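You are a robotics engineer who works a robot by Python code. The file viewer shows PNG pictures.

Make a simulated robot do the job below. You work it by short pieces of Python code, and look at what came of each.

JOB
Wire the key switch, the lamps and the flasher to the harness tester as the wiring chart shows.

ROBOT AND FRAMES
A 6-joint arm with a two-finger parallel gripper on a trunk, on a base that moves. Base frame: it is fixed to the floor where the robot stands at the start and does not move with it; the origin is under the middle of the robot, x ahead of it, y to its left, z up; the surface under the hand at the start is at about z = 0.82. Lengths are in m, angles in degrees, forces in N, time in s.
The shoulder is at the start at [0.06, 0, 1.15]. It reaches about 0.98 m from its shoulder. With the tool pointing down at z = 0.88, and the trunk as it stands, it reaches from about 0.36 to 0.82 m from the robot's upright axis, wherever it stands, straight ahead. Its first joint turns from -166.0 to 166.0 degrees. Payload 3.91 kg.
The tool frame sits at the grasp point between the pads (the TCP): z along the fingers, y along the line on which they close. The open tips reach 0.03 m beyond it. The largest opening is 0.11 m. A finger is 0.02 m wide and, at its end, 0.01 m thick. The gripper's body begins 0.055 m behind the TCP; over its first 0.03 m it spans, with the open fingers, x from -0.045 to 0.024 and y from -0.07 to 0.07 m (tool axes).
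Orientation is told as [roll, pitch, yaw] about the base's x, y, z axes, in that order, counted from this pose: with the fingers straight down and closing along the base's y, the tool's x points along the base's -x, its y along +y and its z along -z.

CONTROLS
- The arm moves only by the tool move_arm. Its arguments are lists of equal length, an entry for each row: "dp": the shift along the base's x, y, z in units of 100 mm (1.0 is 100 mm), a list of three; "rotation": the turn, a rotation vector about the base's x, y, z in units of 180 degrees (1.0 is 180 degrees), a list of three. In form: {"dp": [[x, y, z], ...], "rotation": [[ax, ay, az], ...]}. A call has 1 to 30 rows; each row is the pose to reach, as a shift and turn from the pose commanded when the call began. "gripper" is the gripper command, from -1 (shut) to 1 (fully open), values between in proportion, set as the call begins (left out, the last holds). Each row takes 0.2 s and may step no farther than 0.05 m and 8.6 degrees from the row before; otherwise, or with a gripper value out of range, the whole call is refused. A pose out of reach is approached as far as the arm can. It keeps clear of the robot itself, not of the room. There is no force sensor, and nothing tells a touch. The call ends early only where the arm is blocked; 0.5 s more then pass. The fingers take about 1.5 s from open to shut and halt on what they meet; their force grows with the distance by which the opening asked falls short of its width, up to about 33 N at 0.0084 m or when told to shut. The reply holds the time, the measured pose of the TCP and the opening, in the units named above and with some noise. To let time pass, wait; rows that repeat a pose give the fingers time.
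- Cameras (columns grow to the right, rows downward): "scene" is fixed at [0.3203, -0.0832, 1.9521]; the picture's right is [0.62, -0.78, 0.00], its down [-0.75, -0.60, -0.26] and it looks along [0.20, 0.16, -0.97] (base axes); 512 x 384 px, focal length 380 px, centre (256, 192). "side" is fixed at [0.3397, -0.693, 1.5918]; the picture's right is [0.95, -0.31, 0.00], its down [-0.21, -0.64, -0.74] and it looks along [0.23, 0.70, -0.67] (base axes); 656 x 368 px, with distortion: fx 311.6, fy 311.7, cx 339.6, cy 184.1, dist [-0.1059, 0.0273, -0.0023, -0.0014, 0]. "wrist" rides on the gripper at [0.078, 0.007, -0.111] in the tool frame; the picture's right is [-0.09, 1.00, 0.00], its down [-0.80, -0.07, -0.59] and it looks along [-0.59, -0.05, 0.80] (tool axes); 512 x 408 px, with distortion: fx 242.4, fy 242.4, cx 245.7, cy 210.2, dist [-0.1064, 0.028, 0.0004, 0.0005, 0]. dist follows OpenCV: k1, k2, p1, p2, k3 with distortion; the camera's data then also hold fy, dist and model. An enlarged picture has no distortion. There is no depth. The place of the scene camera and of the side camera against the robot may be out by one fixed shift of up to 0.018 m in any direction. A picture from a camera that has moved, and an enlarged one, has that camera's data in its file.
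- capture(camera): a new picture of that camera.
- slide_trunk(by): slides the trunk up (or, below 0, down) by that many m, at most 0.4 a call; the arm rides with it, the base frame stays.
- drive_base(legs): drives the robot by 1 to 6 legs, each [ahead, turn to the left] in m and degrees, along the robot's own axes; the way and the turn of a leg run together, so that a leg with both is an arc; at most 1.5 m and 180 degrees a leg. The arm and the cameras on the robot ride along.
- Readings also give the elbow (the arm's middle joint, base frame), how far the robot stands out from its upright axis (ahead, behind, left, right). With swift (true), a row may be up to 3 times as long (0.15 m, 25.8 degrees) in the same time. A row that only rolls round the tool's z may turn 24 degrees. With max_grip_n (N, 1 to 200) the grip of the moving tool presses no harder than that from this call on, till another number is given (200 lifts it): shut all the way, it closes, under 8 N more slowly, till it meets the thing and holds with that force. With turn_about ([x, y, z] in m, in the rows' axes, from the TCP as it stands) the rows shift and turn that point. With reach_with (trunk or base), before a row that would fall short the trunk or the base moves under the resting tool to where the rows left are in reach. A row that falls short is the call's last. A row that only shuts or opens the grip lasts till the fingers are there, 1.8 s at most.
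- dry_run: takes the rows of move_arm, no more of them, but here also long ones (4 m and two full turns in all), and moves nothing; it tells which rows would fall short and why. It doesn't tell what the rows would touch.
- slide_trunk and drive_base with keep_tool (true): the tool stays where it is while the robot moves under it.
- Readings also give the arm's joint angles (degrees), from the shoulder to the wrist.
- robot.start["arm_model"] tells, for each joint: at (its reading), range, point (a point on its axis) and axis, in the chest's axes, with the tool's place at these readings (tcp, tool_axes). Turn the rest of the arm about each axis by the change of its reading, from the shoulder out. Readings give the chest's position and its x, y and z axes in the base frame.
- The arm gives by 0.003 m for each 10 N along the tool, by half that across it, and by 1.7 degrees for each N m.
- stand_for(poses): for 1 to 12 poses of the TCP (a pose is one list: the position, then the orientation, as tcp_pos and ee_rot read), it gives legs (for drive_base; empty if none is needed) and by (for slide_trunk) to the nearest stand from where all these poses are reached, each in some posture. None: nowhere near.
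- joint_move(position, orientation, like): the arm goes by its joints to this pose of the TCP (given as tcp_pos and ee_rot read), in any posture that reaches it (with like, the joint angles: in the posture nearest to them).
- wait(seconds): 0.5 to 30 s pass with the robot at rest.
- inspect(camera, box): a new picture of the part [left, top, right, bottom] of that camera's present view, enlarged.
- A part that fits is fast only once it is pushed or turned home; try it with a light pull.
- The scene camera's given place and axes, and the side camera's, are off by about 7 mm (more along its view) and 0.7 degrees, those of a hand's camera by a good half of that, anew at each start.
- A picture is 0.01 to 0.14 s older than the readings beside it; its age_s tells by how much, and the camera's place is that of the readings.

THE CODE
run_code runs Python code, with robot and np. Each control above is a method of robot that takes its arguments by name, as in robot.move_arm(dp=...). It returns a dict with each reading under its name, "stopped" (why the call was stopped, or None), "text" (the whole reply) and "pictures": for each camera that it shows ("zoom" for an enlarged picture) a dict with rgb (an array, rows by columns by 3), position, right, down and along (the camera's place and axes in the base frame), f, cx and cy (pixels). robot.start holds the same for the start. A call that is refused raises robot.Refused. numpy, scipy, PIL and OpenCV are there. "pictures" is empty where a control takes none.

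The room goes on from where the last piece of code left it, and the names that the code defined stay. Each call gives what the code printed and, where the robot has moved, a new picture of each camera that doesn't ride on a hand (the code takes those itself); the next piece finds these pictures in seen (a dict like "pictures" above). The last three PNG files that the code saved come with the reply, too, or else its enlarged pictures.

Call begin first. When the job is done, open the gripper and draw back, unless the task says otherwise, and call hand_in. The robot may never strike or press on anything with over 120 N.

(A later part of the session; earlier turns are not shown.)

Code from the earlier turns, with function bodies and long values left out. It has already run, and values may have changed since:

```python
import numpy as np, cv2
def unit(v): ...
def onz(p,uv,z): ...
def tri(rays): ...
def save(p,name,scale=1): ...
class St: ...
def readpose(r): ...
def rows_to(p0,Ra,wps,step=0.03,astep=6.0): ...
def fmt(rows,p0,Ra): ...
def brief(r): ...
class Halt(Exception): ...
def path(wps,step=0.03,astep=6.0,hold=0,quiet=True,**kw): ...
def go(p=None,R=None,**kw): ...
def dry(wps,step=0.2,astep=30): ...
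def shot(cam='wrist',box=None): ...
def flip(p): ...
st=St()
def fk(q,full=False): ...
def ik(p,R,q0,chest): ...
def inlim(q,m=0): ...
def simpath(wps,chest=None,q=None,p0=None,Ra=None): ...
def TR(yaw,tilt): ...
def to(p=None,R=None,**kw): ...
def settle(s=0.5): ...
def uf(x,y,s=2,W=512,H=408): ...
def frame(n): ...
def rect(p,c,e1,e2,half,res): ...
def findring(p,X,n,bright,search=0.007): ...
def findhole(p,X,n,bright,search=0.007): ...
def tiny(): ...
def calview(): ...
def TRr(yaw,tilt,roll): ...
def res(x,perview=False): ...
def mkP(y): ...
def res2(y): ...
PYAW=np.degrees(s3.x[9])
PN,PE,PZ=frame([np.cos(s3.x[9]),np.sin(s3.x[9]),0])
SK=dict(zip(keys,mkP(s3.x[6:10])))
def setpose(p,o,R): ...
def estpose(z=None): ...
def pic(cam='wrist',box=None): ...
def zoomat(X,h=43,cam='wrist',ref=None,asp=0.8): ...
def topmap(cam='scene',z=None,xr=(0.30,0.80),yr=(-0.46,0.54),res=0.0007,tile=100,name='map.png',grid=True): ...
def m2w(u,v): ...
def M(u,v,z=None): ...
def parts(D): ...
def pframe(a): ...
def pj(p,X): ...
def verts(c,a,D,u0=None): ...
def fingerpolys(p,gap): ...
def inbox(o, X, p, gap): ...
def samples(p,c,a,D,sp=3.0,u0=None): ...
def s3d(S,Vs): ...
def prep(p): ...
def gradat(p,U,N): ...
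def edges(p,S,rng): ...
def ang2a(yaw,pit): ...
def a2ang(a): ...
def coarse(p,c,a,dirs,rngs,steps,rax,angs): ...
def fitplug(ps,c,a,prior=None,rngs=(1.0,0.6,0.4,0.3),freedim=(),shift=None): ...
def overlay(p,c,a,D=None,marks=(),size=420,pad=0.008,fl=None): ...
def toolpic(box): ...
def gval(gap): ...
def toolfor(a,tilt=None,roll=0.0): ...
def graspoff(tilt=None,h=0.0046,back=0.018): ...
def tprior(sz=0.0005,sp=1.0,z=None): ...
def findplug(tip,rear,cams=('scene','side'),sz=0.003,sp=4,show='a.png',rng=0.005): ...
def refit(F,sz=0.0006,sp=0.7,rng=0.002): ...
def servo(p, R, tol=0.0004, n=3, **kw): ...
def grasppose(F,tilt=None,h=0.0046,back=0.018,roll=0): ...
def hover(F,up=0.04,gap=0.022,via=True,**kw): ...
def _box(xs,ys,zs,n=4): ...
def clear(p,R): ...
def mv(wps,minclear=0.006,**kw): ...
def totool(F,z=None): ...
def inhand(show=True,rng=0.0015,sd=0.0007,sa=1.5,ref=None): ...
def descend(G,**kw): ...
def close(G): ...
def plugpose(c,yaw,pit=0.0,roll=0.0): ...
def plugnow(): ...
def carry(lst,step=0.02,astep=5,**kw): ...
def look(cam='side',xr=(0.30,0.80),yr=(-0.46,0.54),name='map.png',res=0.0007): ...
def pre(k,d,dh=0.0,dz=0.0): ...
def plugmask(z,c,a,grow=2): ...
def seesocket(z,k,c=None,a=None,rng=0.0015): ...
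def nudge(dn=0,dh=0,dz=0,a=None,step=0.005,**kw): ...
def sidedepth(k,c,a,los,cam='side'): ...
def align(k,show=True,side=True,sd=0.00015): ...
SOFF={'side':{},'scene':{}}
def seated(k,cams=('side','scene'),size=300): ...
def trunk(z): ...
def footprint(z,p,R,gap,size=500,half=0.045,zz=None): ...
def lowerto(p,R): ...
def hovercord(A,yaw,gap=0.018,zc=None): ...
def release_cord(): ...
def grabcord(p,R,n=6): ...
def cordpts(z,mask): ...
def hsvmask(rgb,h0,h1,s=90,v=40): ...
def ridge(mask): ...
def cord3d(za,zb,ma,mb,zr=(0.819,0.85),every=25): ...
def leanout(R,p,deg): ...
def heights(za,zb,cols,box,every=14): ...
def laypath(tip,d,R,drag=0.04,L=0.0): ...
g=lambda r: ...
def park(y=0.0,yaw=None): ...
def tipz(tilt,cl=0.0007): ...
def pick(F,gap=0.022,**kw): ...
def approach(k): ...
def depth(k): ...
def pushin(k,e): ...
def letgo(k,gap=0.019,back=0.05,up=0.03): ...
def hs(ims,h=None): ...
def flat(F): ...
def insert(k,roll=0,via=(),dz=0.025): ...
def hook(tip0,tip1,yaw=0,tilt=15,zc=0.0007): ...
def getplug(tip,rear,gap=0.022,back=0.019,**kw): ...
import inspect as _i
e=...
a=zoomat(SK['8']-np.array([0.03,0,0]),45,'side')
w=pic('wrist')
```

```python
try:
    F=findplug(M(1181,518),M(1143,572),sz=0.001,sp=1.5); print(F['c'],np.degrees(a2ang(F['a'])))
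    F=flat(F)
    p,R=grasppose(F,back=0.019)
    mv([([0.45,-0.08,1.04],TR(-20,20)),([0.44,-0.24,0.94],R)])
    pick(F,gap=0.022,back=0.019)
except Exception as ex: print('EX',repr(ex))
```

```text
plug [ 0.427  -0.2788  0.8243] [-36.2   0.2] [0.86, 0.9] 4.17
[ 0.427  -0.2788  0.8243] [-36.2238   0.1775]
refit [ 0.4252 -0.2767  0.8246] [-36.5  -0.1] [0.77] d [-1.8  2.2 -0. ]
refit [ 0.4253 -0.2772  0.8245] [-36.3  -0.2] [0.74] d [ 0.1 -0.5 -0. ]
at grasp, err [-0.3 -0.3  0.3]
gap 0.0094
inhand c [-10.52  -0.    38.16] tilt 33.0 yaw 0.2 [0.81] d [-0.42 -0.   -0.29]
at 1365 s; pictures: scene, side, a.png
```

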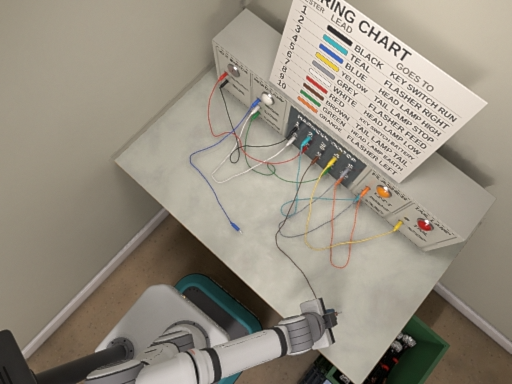

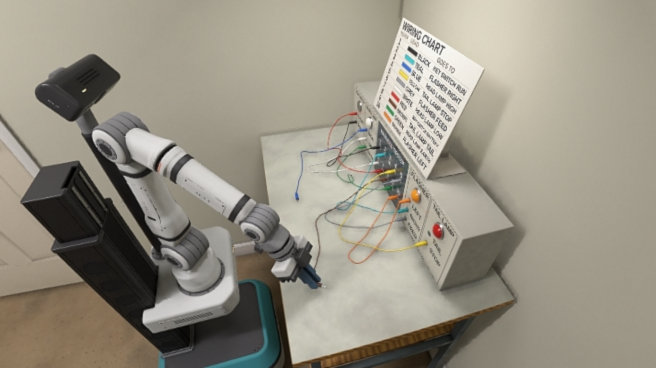

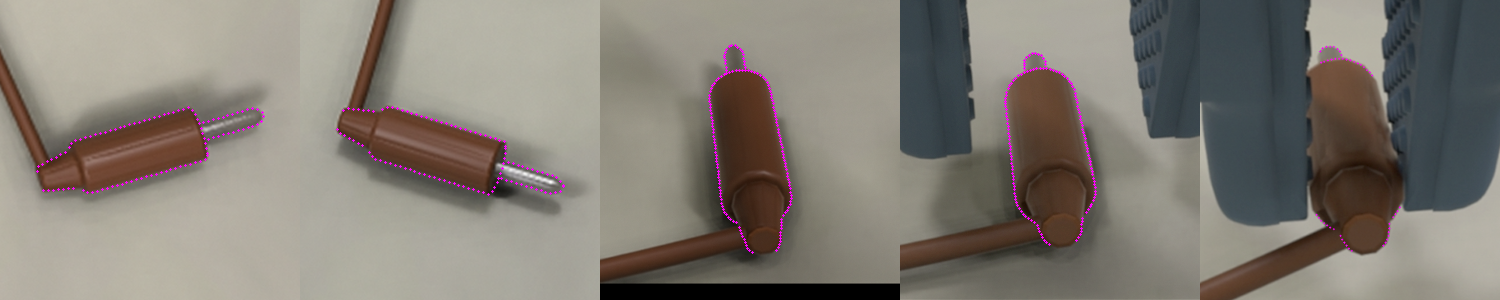

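```python
print(SK['TAIL'],SK['STOP'])
try:
    insert('TAIL',roll=-4,via=[([0.48,-0.28,0.92],-28),([0.61,-0.265,0.95],-8)],dz=0.015)
    park(0.0); look('scene')
except Exception as ex: print('EX',repr(ex))
```

```text
[ 0.7314 -0.2698  0.9335] [ 0.7314 -0.2698  0.8935]
t=1369.5 p=[0.6725, -0.2642, 0.9578] rpy=[-4.7, -33.0, -1.0] gap=0.0094 j=[26.1, 22.4, 0.0, 77.9, 12.1, 48.1, -29.1] stop=None
inhand c [-10.5    0.04  38.18] tilt 33.0 yaw 0.2 [0.83] d [0.02 0.04 0.02]
align TAIL dist 15.35  need h -0.41 z 1.68 mm; yaw err -0.1 pitch 0.1 (array([ 0.81, -0.58]), (65, 32)) 
inhand c [-10.63  -0.05  38.07] tilt 32.9 yaw 0.2 [0.73] d [-0.13 -0.08 -0.1 ]
align TAIL dist 7.20  need h -0.83 z -0.06 mm; yaw err 0.4 pitch -0.1 (array([ 0.99, -0.61]), (64, 18)) 
inhand c [-10.58  -0.04  38.1 ] tilt 32.9 yaw 0.1 [0.88] d [0.05 0.01 0.03]
align TAIL dist 2.95  need h -0.58 z 0.21 mm; yaw err 0.3 pitch -0.1 (array([0.29, 0.2 ]), (52, 14)) 
start [17.08  1.48] half [10.33  2.68]
push [0.18 5.07]
push [0.41 6.63]
light pull [0.39 1.06]
seat TAIL [('side', -0.1, 1.5), ('scene', 0.1, 1.6)]
at 1385 s; pictures: scene, side, c.png, b.png, map.png
```

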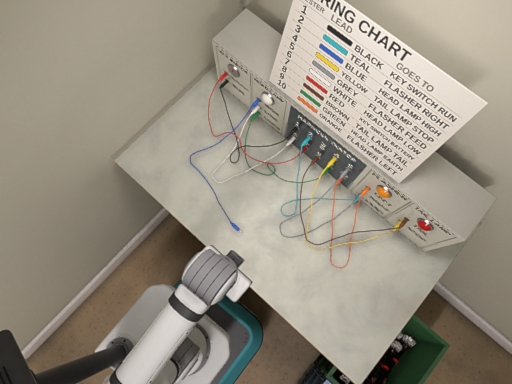

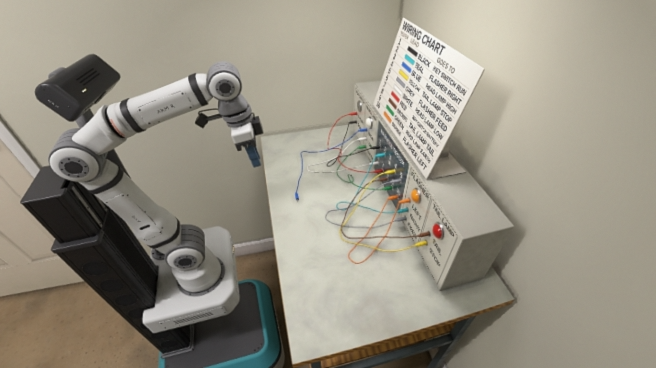

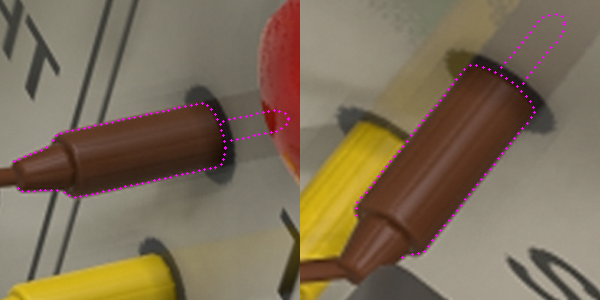

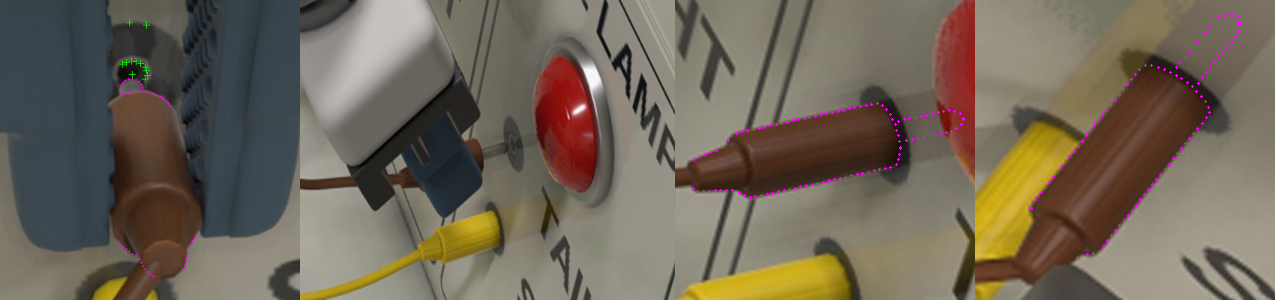

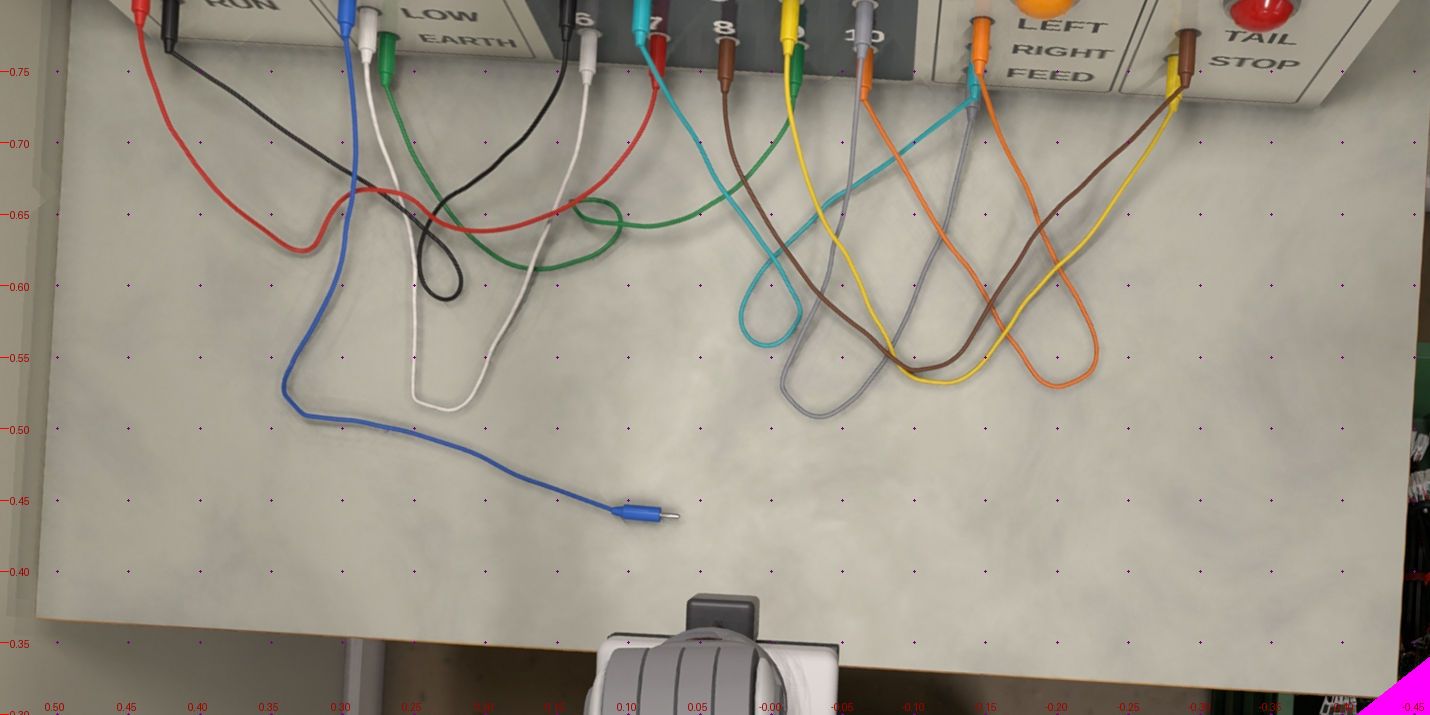

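```python
try:
    F=findplug(M(680,517),M(613,511),sz=0.001,sp=1.5); print(F['c'],np.degrees(a2ang(F['a'])))
    F=flat(F)
    p,R=grasppose(F,back=0.019)
    w=[([0.43,0.06,1.03],TR(-40,20)),([p[0],p[1],0.95],R)]
    print(dry(w+[(p,R)])['text'])
    mv(w)
    pick(F,gap=0.022,back=0.019)
except Exception as ex: print('EX',repr(ex))
print(st.r['joint angles'])
```

```text
plug [0.44   0.0777 0.8242] [-94.9  -0.2] [0.85, 0.87] 4.7
[0.44   0.0777 0.8242] [-94.8648  -0.2083]
every row is in reach
refit [0.4398 0.0787 0.8247] [-95.    0.2] [0.91] d [-0.2  1.   0.1]
refit [0.44   0.0785 0.8248] [-94.9   0.3] [0.95] d [ 0.2 -0.2  0.1]
at grasp, err [-0.3  0.5 -0.4]
gap 0.0095
inhand c [-9.27 -0.15 38.77] tilt 33.0 yaw -0.1 [0.93] d [ 0.17 -0.15  0.04]
[-29.3, 9.9, 0.0, 108.6, -27.2, 82.9, 132.8]
at 1398 s; pictures: scene, side, a.png
```

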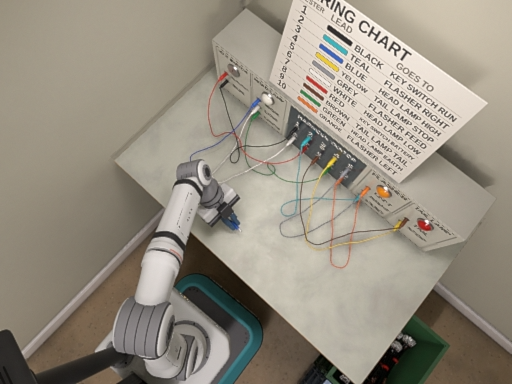

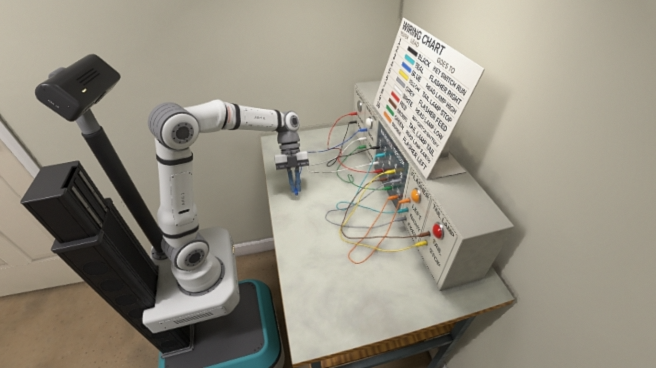

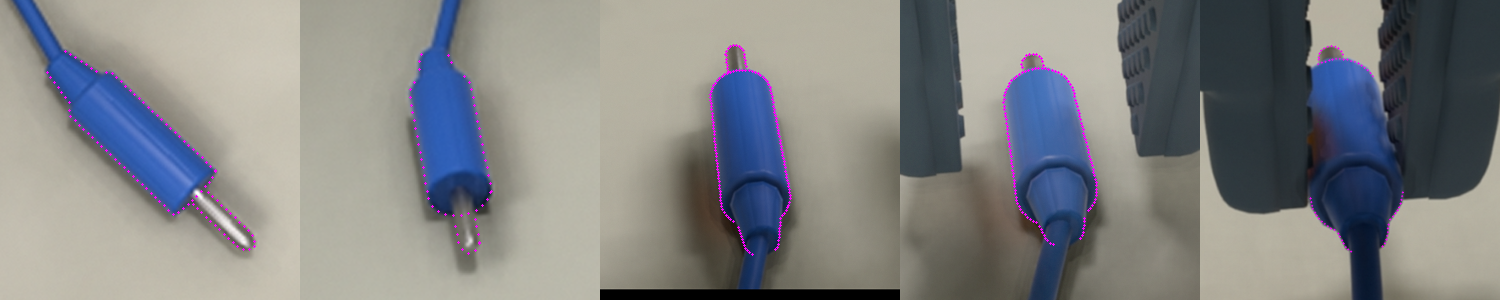

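```python
try:
    insert('3',via=[([0.47,0.07,0.97],-80),([0.63,0.03,1.0],-15)],dz=0.02)
    park(0.0); look('scene')
except Exception as ex: print('EX',repr(ex))
```

```text
t=1404.6 p=[0.6917, 0.0324, 0.9749] rpy=[0.1, -32.8, -3.2] gap=0.0095 j=[-4.1, 16.8, 0.0, 83.1, -5.2, 47.6, 9.7] stop=None
inhand c [-9.2  -0.18 38.76] tilt 32.8 yaw -0.1 [0.69] d [ 0.07 -0.03 -0.02]
align 3 dist 13.66  need h -2.84 z 0.44 mm; yaw err 0.1 pitch -0.0 (array([ 0.39, -0.22]), (114, 23)) side t -0.1 u 0.4 sc 4.8 x1.4 used
inhand c [-9.19 -0.18 38.63] tilt 32.6 yaw -0.1 [0.73] d [-0.03 -0.   -0.07]
align 3 dist 7.51  need h 1.39 z 1.02 mm; yaw err 0.2 pitch 0.2 (array([0.76, 0.44]), (47, 22)) side t -0.3 u 0.2 sc 4.6 x1.4 used
inhand c [-9.05 -0.14 38.45] tilt 32.6 yaw -0.1 [0.75] d [ 0.03  0.03 -0.  ]
align 3 dist 2.87  need h -0.10 z 1.04 mm; yaw err 0.1 pitch 0.2 (array([-0.02,  0.1 ]), (56, 9)) side t 0.9 u 0.0 sc 4.5 x1.3 used
inhand c [-9.36 -0.18 38.95] tilt 32.4 yaw -0.1 [0.75] d [ 0.02 -0.01 -0.04]
align 3 dist 2.68  need h -0.15 z -0.19 mm; yaw err 0.2 pitch 0.4 (array([ 0.65, -0.51]), (43, 3)) side t 0.3 u 0.4 sc 4.6 x1.3 used
start [16.89  0.57] half [10.07  1.45]
push [0.41 4.14]
push [-0.15  5.05]
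light pull [-0.29  0.  ]
seat 3 [('side', -0.2, 2.1), ('scene', 0.0, 2.2)]
at 1421 s; pictures: scene, side, c.png, b.png, map.png
```

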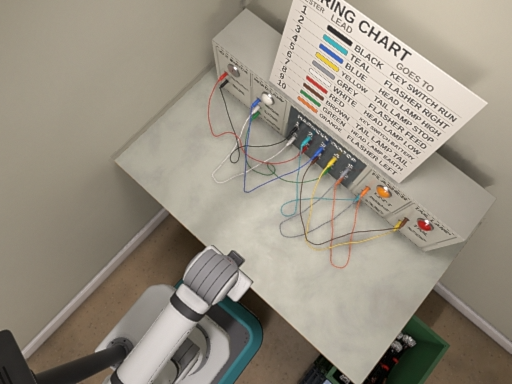

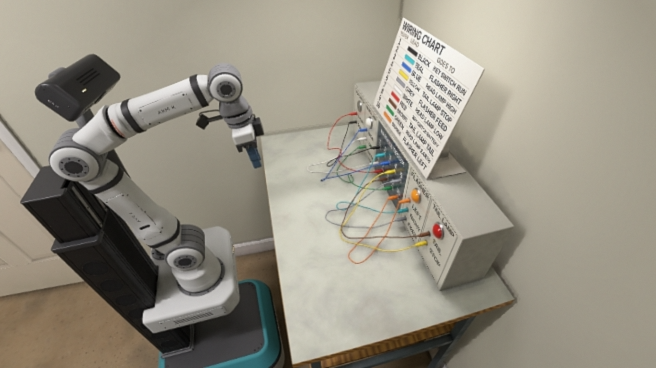

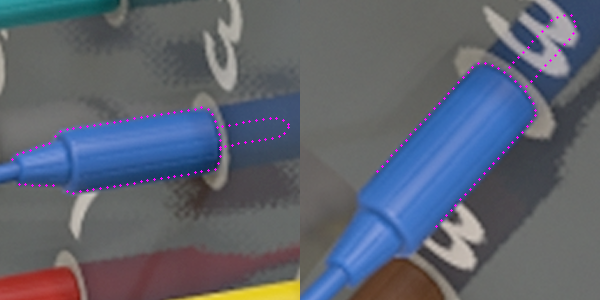

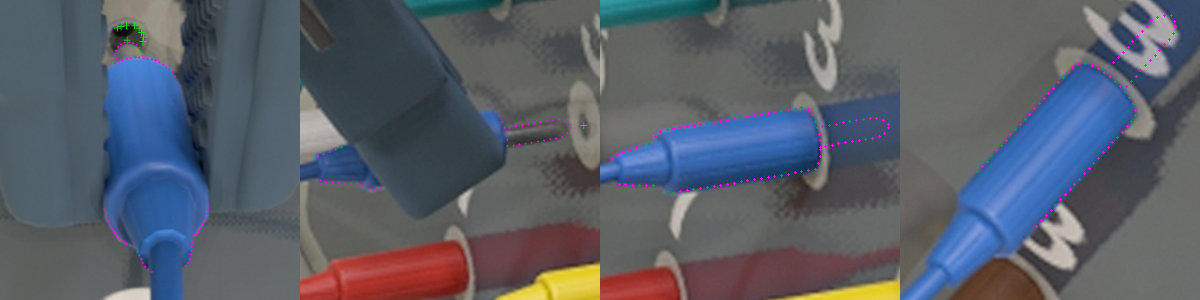

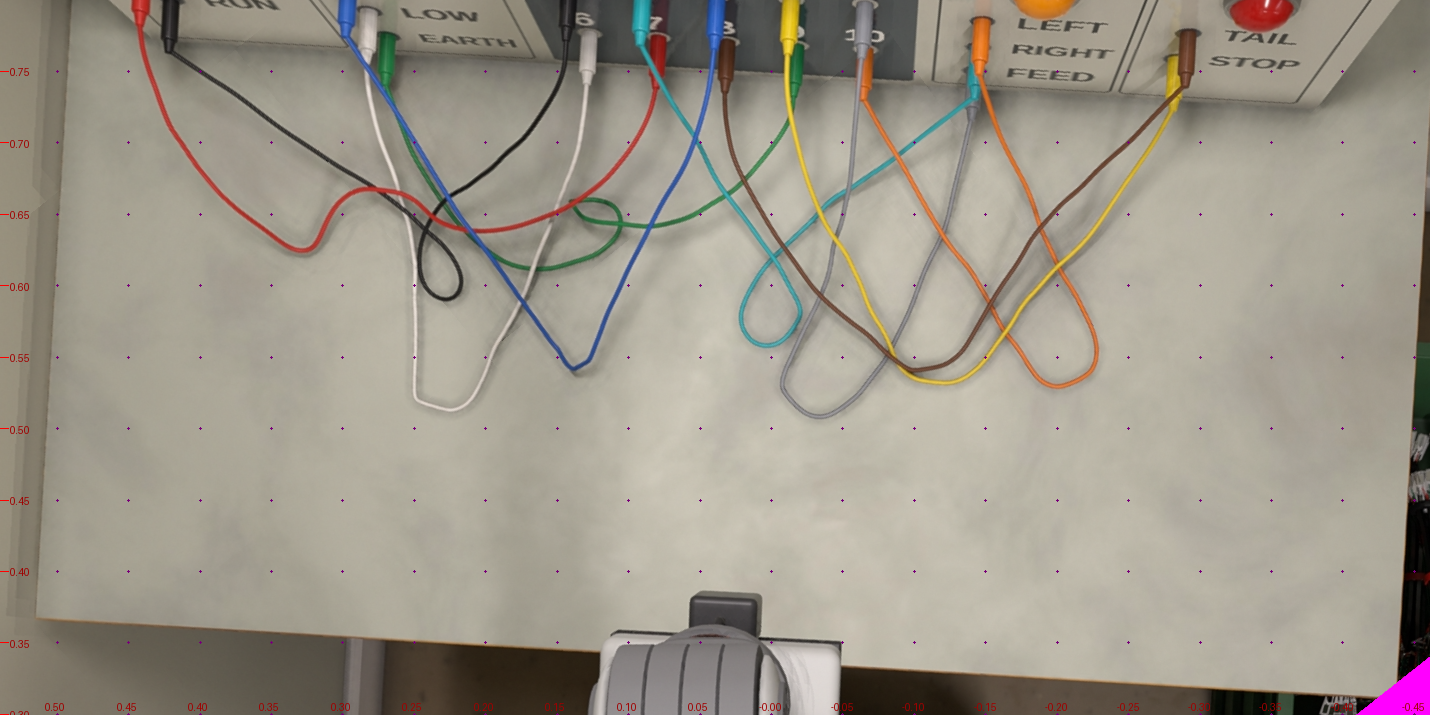

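```python
ims={}
for k in SK:
    im=seated(k,size=240); im=np.ascontiguousarray(np.array(im))
    cv2.putText(im,k,(5,22),cv2.FONT_HERSHEY_SIMPLEX,0.8,(255,255,0),2); ims[k]=im
ks=list(SK)
def sheet(ks,n=3):
    ims_=[ims[k] for k in ks]
    while len(ims_)%n: ims_.append(np.zeros_like(ims_[0]))
    return np.vstack([np.hstack(ims_[i:i+n]) for i in range(0,len(ims_),n)])
save(sheet([str(i) for i in range(1,11)]),'a.png')
save(sheet(['BATT','RUN','HIGH','LOW','EARTH','LEFT','RIGHT','FEED','TAIL','STOP']),'b.png')
save(sheet(['RUN','1'],1),'c.png')
```

```text
seat 1 [('side', -0.2, 1.6), ('scene', 0.0, 1.3)]
seat 2 [('side', -0.3, 1.7), ('scene', 0.0, 1.7)]
seat 3 [('side', -0.2, 2.2), ('scene', 0.0, 2.3)]
seat 4 [('side', -0.2, 2.4), ('scene', 0.1, 2.6)]
seat 5 [('side', -0.4, 1.1), ('scene', 0.0, 1.3)]
seat 6 [('side', -1.4, 1.2), ('scene', 0.4, 1.2)]
seat 7 [('side', -0.2, 2.2), ('scene', 0.2, 2.2)]
seat 8 [('side', -0.3, 1.5), ('scene', 0.1, 1.7)]
seat 9 [('side', 0.0, 1.9), ('scene', 0.5, 1.5)]
seat 10 [('side', -0.3, 2.2), ('scene', 0.4, 1.5)]
seat HIGH [('side', -0.3, 2.1), ('scene', 0.0, 2.2)]
seat LOW [('side', -1.4, 1.1), ('scene', 0.3, 1.3)]
seat EARTH [('side', -0.2, 1.8), ('scene', 0.1, 1.8)]
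seat LEFT [('side', -0.3, 2.3), ('scene', 0.0, 2.6)]
seat RIGHT [('side', 0.1, 1.6), ('scene', 0.7, 1.2)]
seat FEED [('side', -1.4, 1.1), ('scene', 5.2, 0.9)]
seat TAIL [('side', -0.1, 1.6), ('scene', 0.1, 1.7)]
seat STOP [('side', -0.1, 2.3), ('scene', 0.2, 1.8)]
seat BATT [('side', -0.3, 2.3), ('scene', 0.1, 2.4)]
seat RUN [('side', -1.3, 1.4), ('scene', -1.2, 1.3)]
at 1421 s; pictures: a.png, b.png, c.png
```

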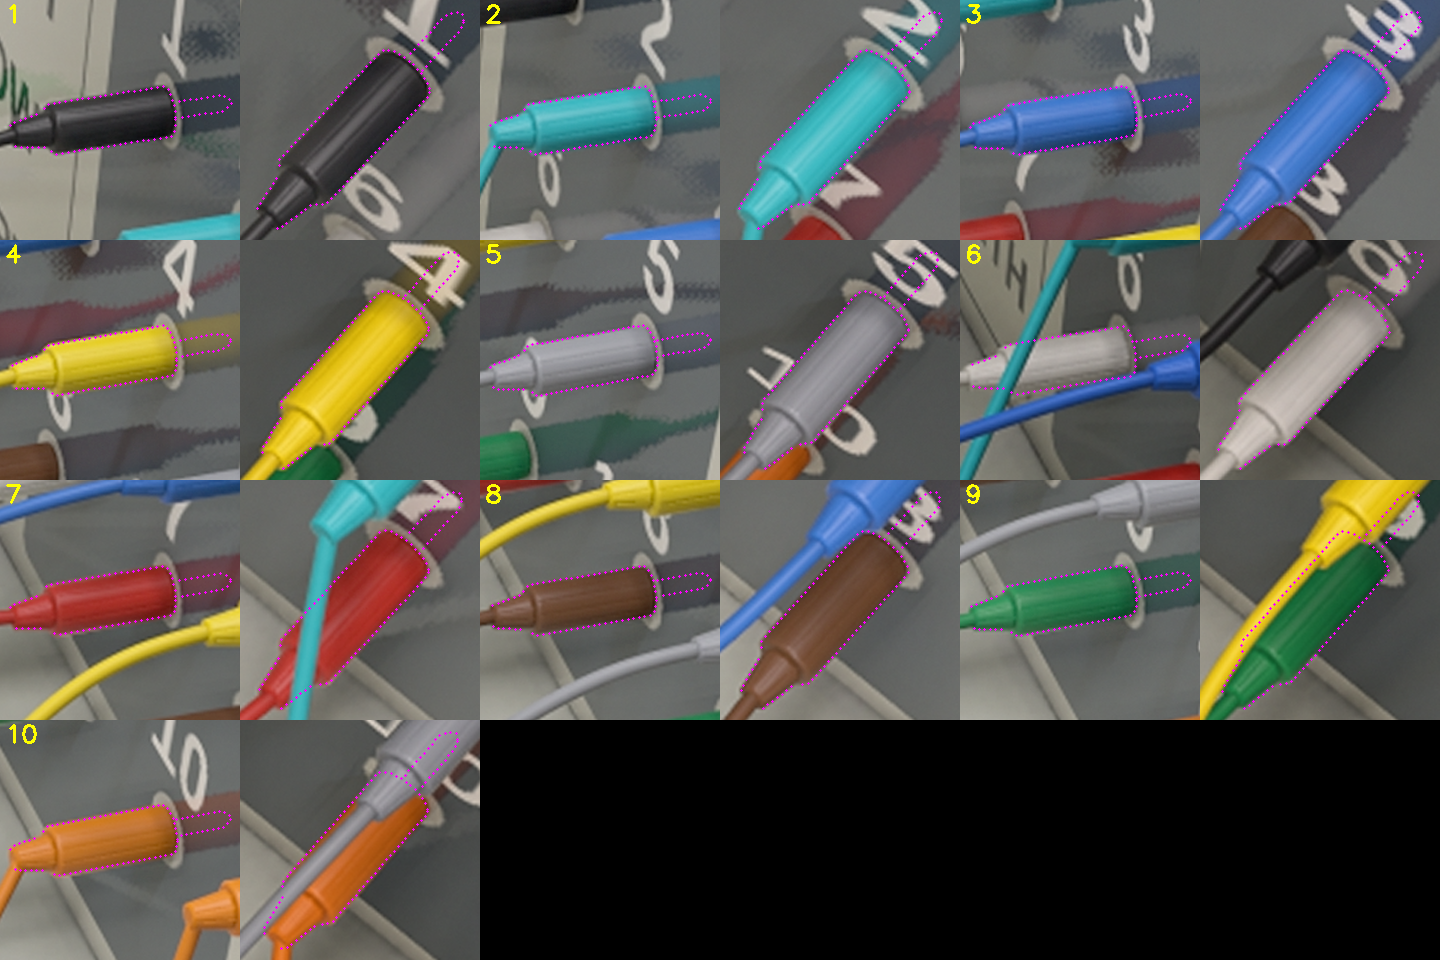

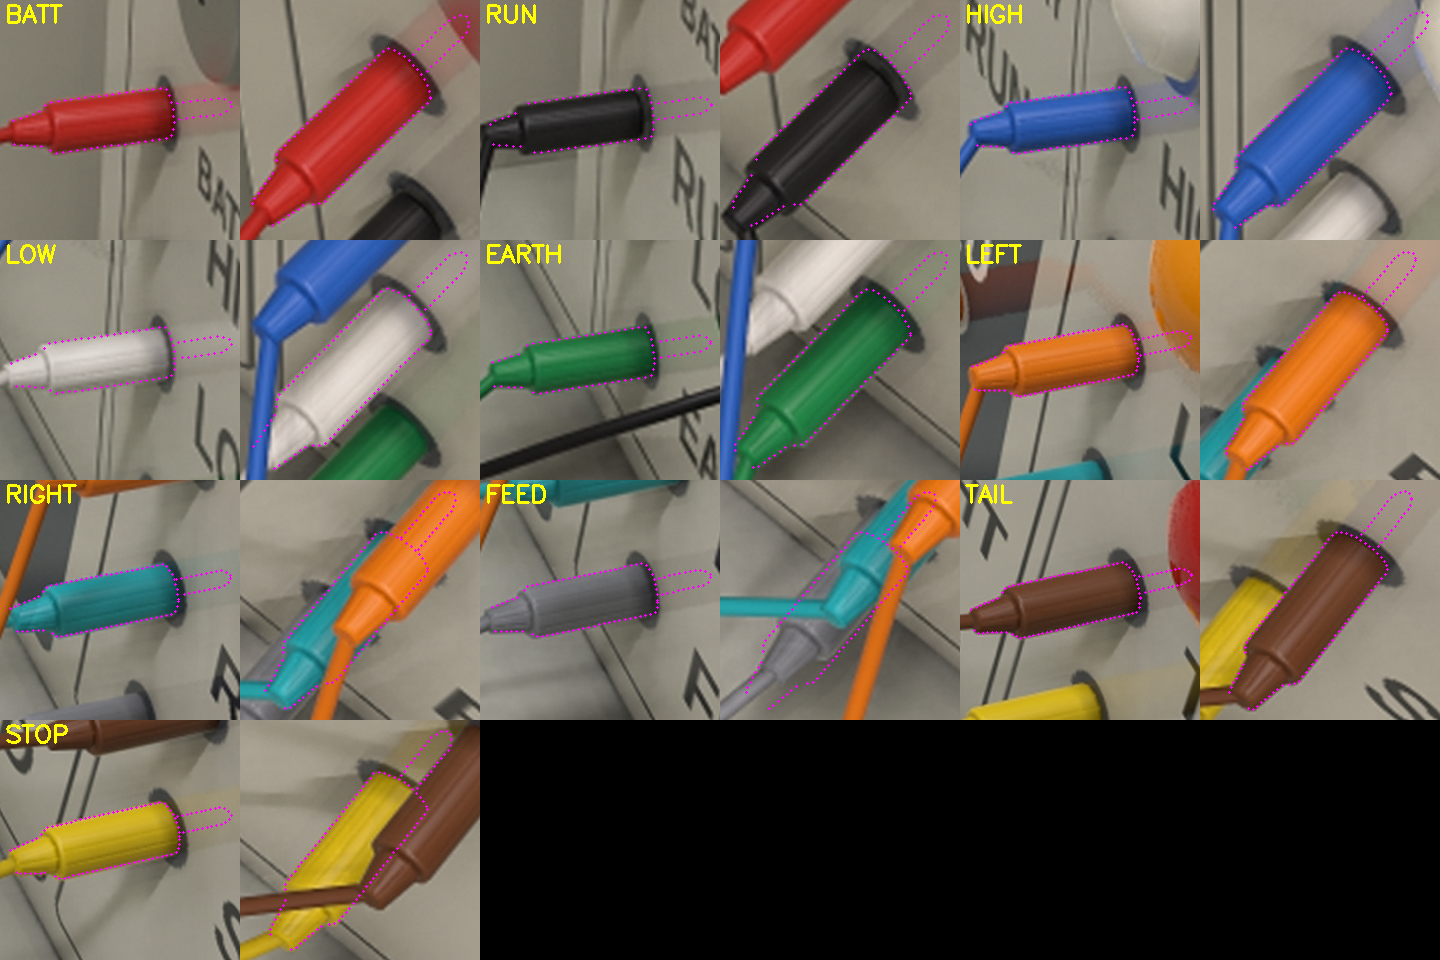

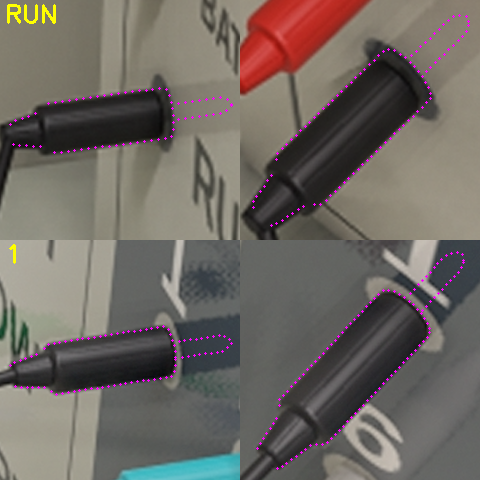

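```python
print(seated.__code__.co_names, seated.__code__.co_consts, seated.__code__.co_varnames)
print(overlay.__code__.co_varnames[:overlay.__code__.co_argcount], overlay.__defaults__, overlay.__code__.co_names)
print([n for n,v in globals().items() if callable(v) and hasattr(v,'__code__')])
print(PN,PE,PZ,st.plug.keys())
```

```text
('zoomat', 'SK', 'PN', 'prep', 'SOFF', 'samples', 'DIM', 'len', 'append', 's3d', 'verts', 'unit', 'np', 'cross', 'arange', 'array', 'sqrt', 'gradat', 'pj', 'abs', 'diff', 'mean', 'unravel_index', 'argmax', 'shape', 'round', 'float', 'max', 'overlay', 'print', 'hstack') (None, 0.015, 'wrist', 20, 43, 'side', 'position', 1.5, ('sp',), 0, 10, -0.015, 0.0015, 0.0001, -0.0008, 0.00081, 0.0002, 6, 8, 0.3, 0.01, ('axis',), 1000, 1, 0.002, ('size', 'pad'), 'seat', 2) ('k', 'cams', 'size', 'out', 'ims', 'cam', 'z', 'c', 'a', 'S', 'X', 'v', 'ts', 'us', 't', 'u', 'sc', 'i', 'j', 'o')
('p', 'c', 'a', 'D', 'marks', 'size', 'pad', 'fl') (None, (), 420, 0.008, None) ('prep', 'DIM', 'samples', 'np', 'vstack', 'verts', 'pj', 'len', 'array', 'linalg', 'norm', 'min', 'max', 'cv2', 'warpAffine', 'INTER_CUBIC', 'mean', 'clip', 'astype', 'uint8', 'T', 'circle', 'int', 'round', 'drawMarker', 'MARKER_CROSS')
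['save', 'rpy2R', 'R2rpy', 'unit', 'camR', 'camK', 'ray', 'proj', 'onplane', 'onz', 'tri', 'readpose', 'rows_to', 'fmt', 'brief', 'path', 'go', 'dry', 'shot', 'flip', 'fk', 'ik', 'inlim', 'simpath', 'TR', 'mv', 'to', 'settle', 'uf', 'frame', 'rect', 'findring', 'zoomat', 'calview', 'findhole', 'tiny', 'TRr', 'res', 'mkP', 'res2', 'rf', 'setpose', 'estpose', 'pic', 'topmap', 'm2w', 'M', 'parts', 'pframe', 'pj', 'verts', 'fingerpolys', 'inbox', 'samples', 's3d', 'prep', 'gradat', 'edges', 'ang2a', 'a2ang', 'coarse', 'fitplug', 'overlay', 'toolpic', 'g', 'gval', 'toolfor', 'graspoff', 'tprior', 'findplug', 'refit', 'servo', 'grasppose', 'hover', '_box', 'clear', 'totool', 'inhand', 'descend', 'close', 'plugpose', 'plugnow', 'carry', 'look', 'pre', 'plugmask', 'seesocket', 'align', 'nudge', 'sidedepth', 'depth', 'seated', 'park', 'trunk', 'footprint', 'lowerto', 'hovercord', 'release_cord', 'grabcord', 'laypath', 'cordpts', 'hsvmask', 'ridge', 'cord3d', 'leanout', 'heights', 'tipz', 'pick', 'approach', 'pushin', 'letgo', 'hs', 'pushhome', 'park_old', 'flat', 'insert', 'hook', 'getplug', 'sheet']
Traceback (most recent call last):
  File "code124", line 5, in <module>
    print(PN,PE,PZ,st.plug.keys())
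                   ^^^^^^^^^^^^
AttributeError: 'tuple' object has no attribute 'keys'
at 1421 s; pictures: none, as the robot has not moved
```

```python
print(PN,PE,PZ,SOFF)
def rectplug(k,cam,res=0.00008):
    z=zoomat(SK[k]+0.015*PN*(1 if PN[0]<0 else -1),20,cam)
    out=PN if PN[0]<0 else -PN
    S=SK[k]+(SOFF[cam] if isinstance(SOFF,dict) and cam in SOFF else 0)
    v=unit(S-np.array(z['position'])); u=unit(np.cross(out,v))
    ts=np.arange(0.040,-0.005,-res); us=np.arange(-0.009,0.009,res)
    X=S[None,None]+ts[None,:,None]*out+us[:,None,None]*u
    d=X-np.array(z['position']); zc=d@np.array(z['along'])
    mx=(z['cx']+z['f']*(d@np.array(z['right']))/zc).astype(np.float32); my=(z['cy']+z['f']*(d@np.array(z['down']))/zc).astype(np.float32)
    im=cv2.remap(np.array(z['rgb']),mx,my,cv2.INTER_CUBIC)
    im=(255*(im/255.)**0.55).astype(np.uint8)
    for t in [0,0.026,0.0336]:
        x=int(round((0.040-t)/res)); im[:50,x]=(255,0,255); im[-50:,x]=(255,0,255)
    cv2.putText(im,k+' '+cam,(150,22),cv2.FONT_HERSHEY_SIMPLEX,0.7,(0,0,255),2)
    return im
save(np.vstack([np.hstack([rectplug(k,c) for c in ['side','scene']]) for k in ['BATT','RUN','1','HIGH']]),'a.png')
save(np.vstack([np.hstack([rectplug(k,c) for c in ['side','scene']]) for k in ['LOW','FEED','6','RIGHT']]),'b.png')
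```

```text
[ 0.9983 -0.059   0.    ] [ 0.059   0.9983 -0.    ] [0. 0. 1.] {'side': {'1': array([ 0.    ,  0.0003, -0.0004]), '2': array([ 0.    ,  0.0003, -0.0004]), '3': array([ 0.    ,  0.0003, -0.0004]), '4': array([ 0.    ,  0.0003, -0.0004]), '5': array([ 0.    ,  0.0003, -0.0004]), '6': array([ 0.    ,  0.0003, -0.0004]), '7': array([ 0.    ,  0.0003, -0.0004]), '8': array([ 0.    ,  0.0003, -0.0004]), '9': array([ 0.    ,  0.0003, -0.0004]), '10': array([ 0.    ,  0.0003, -0.0004]), 'HIGH': array([ 0.    ,  0.0003, -0.0004]), 'LOW': array([ 0.    ,  0.0003, -0.0004]), 'EARTH': array([ 0.    ,  0.0003, -0.0004]), 'LEFT': array([ 0.    ,  0.0003, -0.0004]), 'RIGHT': array([ 0.    ,  0.0003, -0.0004]), 'FEED': array([ 0.    ,  0.0003, -0.0004]), 'TAIL': array([ 0.    ,  0.0003, -0.0004]), 'STOP': array([ 0.    ,  0.0003, -0.0004]), 'BATT': array([ 0.    ,  0.0003, -0.0004]), 'RUN': array([ 0.    ,  0.0003, -0.0004])}, 'scene': {}}
Traceback (most recent call last):
  File "code125", line 18, in <module>
    save(np.vstack([np.hstack([rectplug(k,c) for c in ['side','scene']]) for k in ['BATT','RUN','1','HIGH']]),'a.png')
                               ~~~~~~~~^^^^^
  File "code125", line 6, in rectplug
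    S=SK[k]+(SOFF[cam] if isinstance(SOFF,dict) and cam in SOFF else 0)
      ~~~~~^^~~~~~~~~~~~~~~~~~~~~~~~~~~~~~~~~~~~~~~~~~~~~~~~~~~~~~~~~~~
TypeError: unsupported operand type(s) for +: 'float' and 'dict'
at 1421 s; pictures: 3177_zoom.png
```

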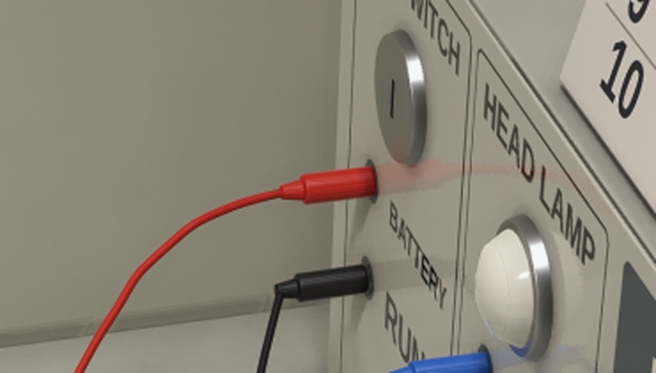

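```python
def rectplug(k,cam,res=0.00008):
    out=-PN
    z=zoomat(SK[k]+0.015*out,20,cam)
    S=SK[k]+SOFF[cam].get(k,0)
    v=unit(S-np.array(z['position'])); u=unit(np.cross(out,v))
    ts=np.arange(0.040,-0.005,-res); us=np.arange(-0.009,0.009,res)
    X=S[None,None]+ts[None,:,None]*out+us[:,None,None]*u
    uv=np.array(pj(prep(z),X.reshape(-1,3))).reshape(len(us),len(ts),2).astype(np.float32)
    im=cv2.remap(np.array(z['rgb']),uv[...,0].copy(),uv[...,1].copy(),cv2.INTER_CUBIC)
    im=(255*(im/255.)**0.55).astype(np.uint8)
    for t in [0,0.026,0.0336]:
        x=int(round((0.040-t)/res)); im[:50,x]=(255,0,255); im[-50:,x]=(255,0,255)
    cv2.putText(im,k+' '+cam,(200,22),cv2.FONT_HERSHEY_SIMPLEX,0.7,(0,0,255),2)
    return im
save(np.vstack([np.hstack([rectplug(k,c) for c in ['side','scene']]) for k in ['BATT','RUN','1','HIGH']]),'a.png')
save(np.vstack([np.hstack([rectplug(k,c) for c in ['side','scene']]) for k in ['LOW','FEED','6','RIGHT']]),'b.png')
```

```text
Traceback (most recent call last):
  File "code126", line 16, in <module>
    save(np.vstack([np.hstack([rectplug(k,c) for c in ['side','scene']]) for k in ['BATT','RUN','1','HIGH']]),'a.png')
                               ~~~~~~~~^^^^^
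  File "code126", line 9, in rectplug
    uv=np.array(pj(prep(z),X.reshape(-1,3))).reshape(len(us),len(ts),2).astype(np.float32)
                ~~^^^^^^^^^^^^^^^^^^^^^^^^^
TypeError: 'NoneType' object is not subscriptable
at 1421 s; pictures: 3179_zoom.png
```

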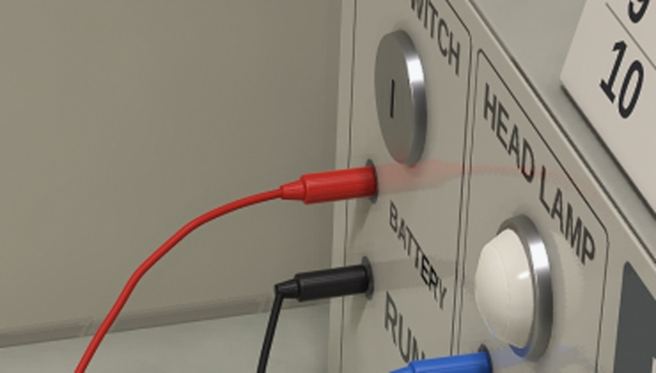

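```python
def rectplug(k,cam,res=0.00008):
    out=-PN
    z=zoomat(SK[k]+0.015*out,20,cam); prep(z)
    S=SK[k]+SOFF[cam].get(k,0)
    v=unit(S-np.array(z['position'])); u=unit(np.cross(out,v))
    ts=np.arange(0.040,-0.005,-res); us=np.arange(-0.009,0.009,res)
    X=S[None,None]+ts[None,:,None]*out+us[:,None,None]*u
    uv=np.array(pj(z,X.reshape(-1,3))).reshape(len(us),len(ts),2).astype(np.float32)
    im=cv2.remap(np.array(z['rgb']),uv[...,0].copy(),uv[...,1].copy(),cv2.INTER_CUBIC)
    im=(255*(im/255.)**0.55).astype(np.uint8)
    for t in [0,0.026,0.0336]:
        x=int(round((0.040-t)/res)); im[:50,x]=(255,0,255); im[-50:,x]=(255,0,255)
    cv2.putText(im,k+' '+cam,(200,22),cv2.FONT_HERSHEY_SIMPLEX,0.7,(0,0,255),2)
    return im
save(np.vstack([np.hstack([rectplug(k,c) for c in ['side','scene']]) for k in ['BATT','RUN','1','HIGH']]),'a.png')
save(np.vstack([np.hstack([rectplug(k,c) for c in ['side','scene']]) for k in ['LOW','FEED','6','RIGHT']]),'b.png')
```

```text
at 1421 s; pictures: a.png, b.png
```

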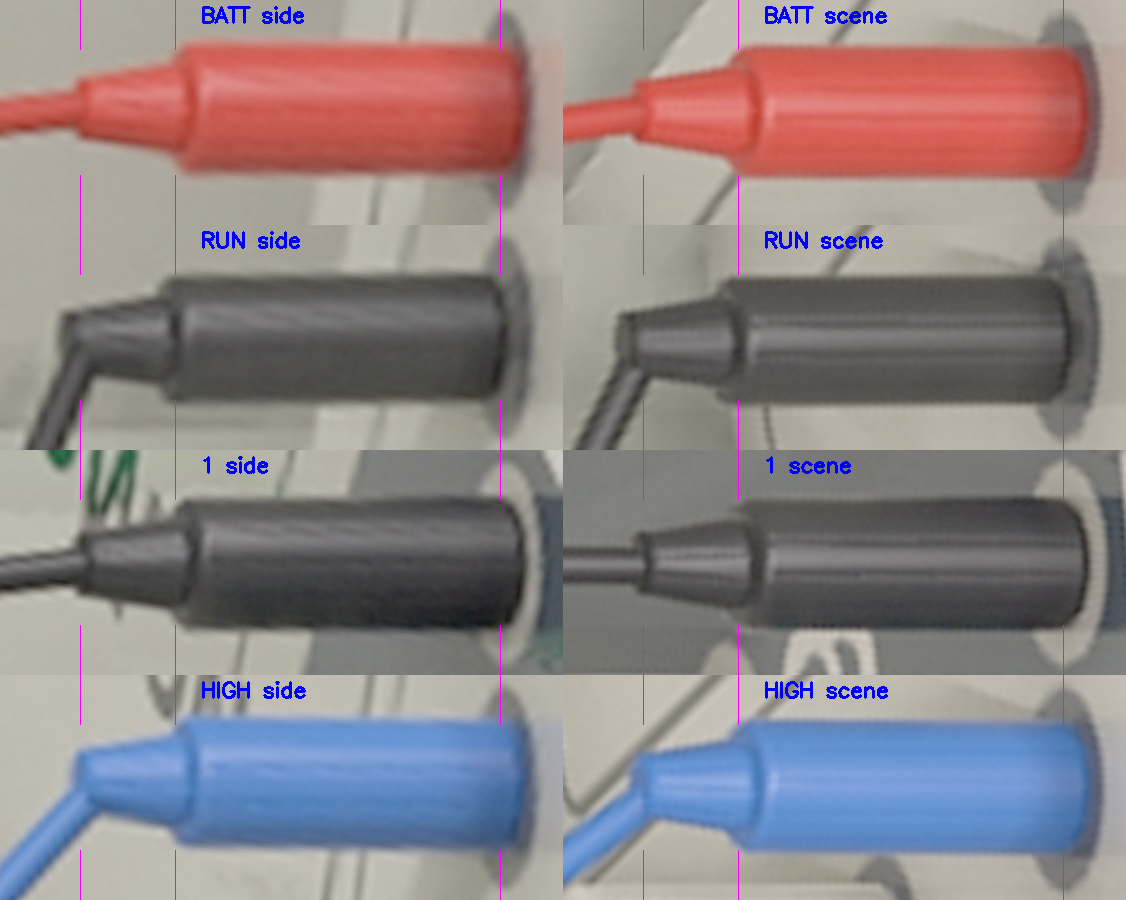

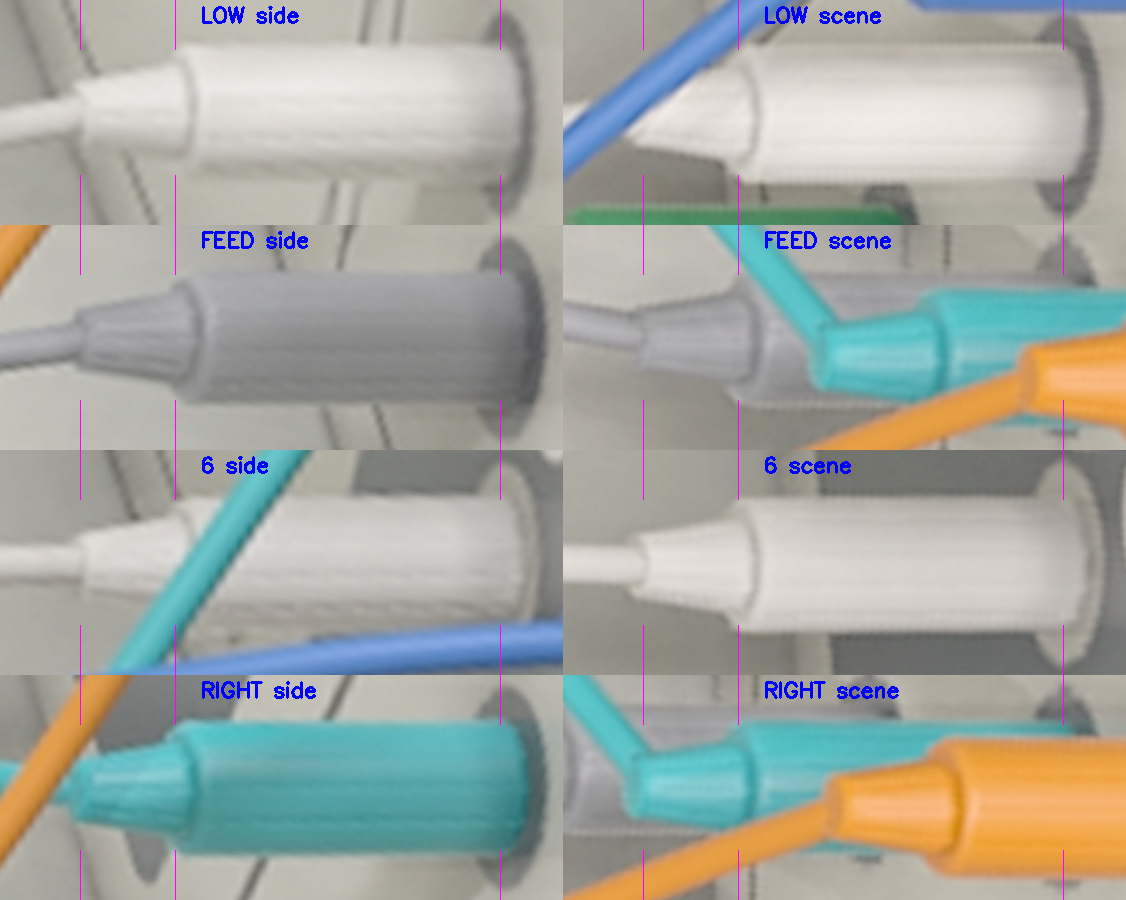

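```python
print(SK['RUN'],SK['BATT'],SK['HIGH'])
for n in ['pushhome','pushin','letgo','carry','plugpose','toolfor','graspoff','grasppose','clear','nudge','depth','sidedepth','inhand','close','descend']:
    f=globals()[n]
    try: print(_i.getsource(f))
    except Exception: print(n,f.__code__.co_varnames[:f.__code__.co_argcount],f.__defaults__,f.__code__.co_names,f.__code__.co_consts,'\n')
print(st.plug)
def sm(im): return cv2.resize(im,None,fx=0.62,fy=0.62,interpolation=cv2.INTER_AREA)
kk=['2','3','4','5','7','8','9','10','EARTH','LEFT','TAIL','STOP']
save(np.vstack([np.hstack([sm(rectplug(k,c)) for k in kk[i:i+2] for c in ['side','scene']]) for i in range(0,12,2)]),'a.png')
save(hs([zoomat(SK['RUN']-0.06*PN,45,'side')['rgb'],zoomat(SK['RUN']-0.06*PN,60,'scene')['rgb']],500),'b.png')
```

```text
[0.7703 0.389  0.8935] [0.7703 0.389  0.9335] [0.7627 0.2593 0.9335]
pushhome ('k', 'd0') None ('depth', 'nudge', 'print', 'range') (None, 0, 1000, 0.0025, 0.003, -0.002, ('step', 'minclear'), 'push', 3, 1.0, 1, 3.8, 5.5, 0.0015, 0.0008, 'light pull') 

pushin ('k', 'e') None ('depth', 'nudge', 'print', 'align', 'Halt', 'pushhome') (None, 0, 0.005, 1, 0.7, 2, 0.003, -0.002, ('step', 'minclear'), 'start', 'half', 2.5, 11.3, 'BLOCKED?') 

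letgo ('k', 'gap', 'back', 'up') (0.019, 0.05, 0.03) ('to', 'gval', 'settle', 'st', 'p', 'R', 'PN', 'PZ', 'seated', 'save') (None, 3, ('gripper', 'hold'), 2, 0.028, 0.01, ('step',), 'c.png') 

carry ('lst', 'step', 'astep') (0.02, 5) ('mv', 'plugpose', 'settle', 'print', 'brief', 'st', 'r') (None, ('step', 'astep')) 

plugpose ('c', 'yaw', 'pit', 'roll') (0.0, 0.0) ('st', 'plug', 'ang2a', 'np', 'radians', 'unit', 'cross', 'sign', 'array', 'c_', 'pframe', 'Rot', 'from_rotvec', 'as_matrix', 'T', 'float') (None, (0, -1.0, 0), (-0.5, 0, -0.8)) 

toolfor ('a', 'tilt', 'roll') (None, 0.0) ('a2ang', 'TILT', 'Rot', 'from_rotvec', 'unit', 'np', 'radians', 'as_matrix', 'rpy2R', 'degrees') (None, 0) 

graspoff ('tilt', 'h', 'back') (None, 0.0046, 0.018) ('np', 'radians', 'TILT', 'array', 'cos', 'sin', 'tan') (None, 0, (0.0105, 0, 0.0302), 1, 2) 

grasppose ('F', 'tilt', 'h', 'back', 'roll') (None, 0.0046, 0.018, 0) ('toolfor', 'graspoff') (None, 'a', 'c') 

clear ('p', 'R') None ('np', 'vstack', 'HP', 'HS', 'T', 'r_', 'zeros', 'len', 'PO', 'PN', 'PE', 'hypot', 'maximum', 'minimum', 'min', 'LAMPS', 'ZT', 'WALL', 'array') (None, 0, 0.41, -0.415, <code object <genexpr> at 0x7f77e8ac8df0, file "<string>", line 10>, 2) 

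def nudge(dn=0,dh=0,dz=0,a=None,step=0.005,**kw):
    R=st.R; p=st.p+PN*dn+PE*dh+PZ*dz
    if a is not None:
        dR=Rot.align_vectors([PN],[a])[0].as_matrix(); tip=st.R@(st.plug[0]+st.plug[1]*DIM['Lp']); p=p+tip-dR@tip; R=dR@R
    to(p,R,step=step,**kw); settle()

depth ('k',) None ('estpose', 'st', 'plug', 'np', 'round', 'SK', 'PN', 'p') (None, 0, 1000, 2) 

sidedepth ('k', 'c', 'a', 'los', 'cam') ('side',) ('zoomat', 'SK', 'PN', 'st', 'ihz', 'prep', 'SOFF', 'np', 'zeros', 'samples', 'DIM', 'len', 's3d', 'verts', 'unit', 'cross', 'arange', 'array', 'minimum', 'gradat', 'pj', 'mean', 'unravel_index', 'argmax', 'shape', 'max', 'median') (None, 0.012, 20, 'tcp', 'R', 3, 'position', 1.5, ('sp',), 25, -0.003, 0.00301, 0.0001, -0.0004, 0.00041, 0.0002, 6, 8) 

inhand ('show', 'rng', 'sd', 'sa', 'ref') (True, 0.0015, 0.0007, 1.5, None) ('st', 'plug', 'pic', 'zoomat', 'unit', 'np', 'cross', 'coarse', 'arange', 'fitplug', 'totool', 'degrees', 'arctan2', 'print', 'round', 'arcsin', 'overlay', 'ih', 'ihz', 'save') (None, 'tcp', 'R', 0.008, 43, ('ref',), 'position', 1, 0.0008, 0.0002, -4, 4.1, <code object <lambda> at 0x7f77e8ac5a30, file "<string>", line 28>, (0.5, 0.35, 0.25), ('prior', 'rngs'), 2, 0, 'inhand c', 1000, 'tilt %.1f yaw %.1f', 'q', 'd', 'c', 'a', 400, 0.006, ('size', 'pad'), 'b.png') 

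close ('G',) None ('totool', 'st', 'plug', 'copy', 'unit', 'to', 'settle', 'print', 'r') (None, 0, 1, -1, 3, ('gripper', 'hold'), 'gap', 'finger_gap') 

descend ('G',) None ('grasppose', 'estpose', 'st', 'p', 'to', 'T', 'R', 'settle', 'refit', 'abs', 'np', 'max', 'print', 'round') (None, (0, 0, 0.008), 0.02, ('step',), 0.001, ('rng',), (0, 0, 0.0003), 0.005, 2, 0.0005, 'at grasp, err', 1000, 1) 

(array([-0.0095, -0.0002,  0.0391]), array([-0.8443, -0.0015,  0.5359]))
at 1421 s; pictures: a.png, b.png
```

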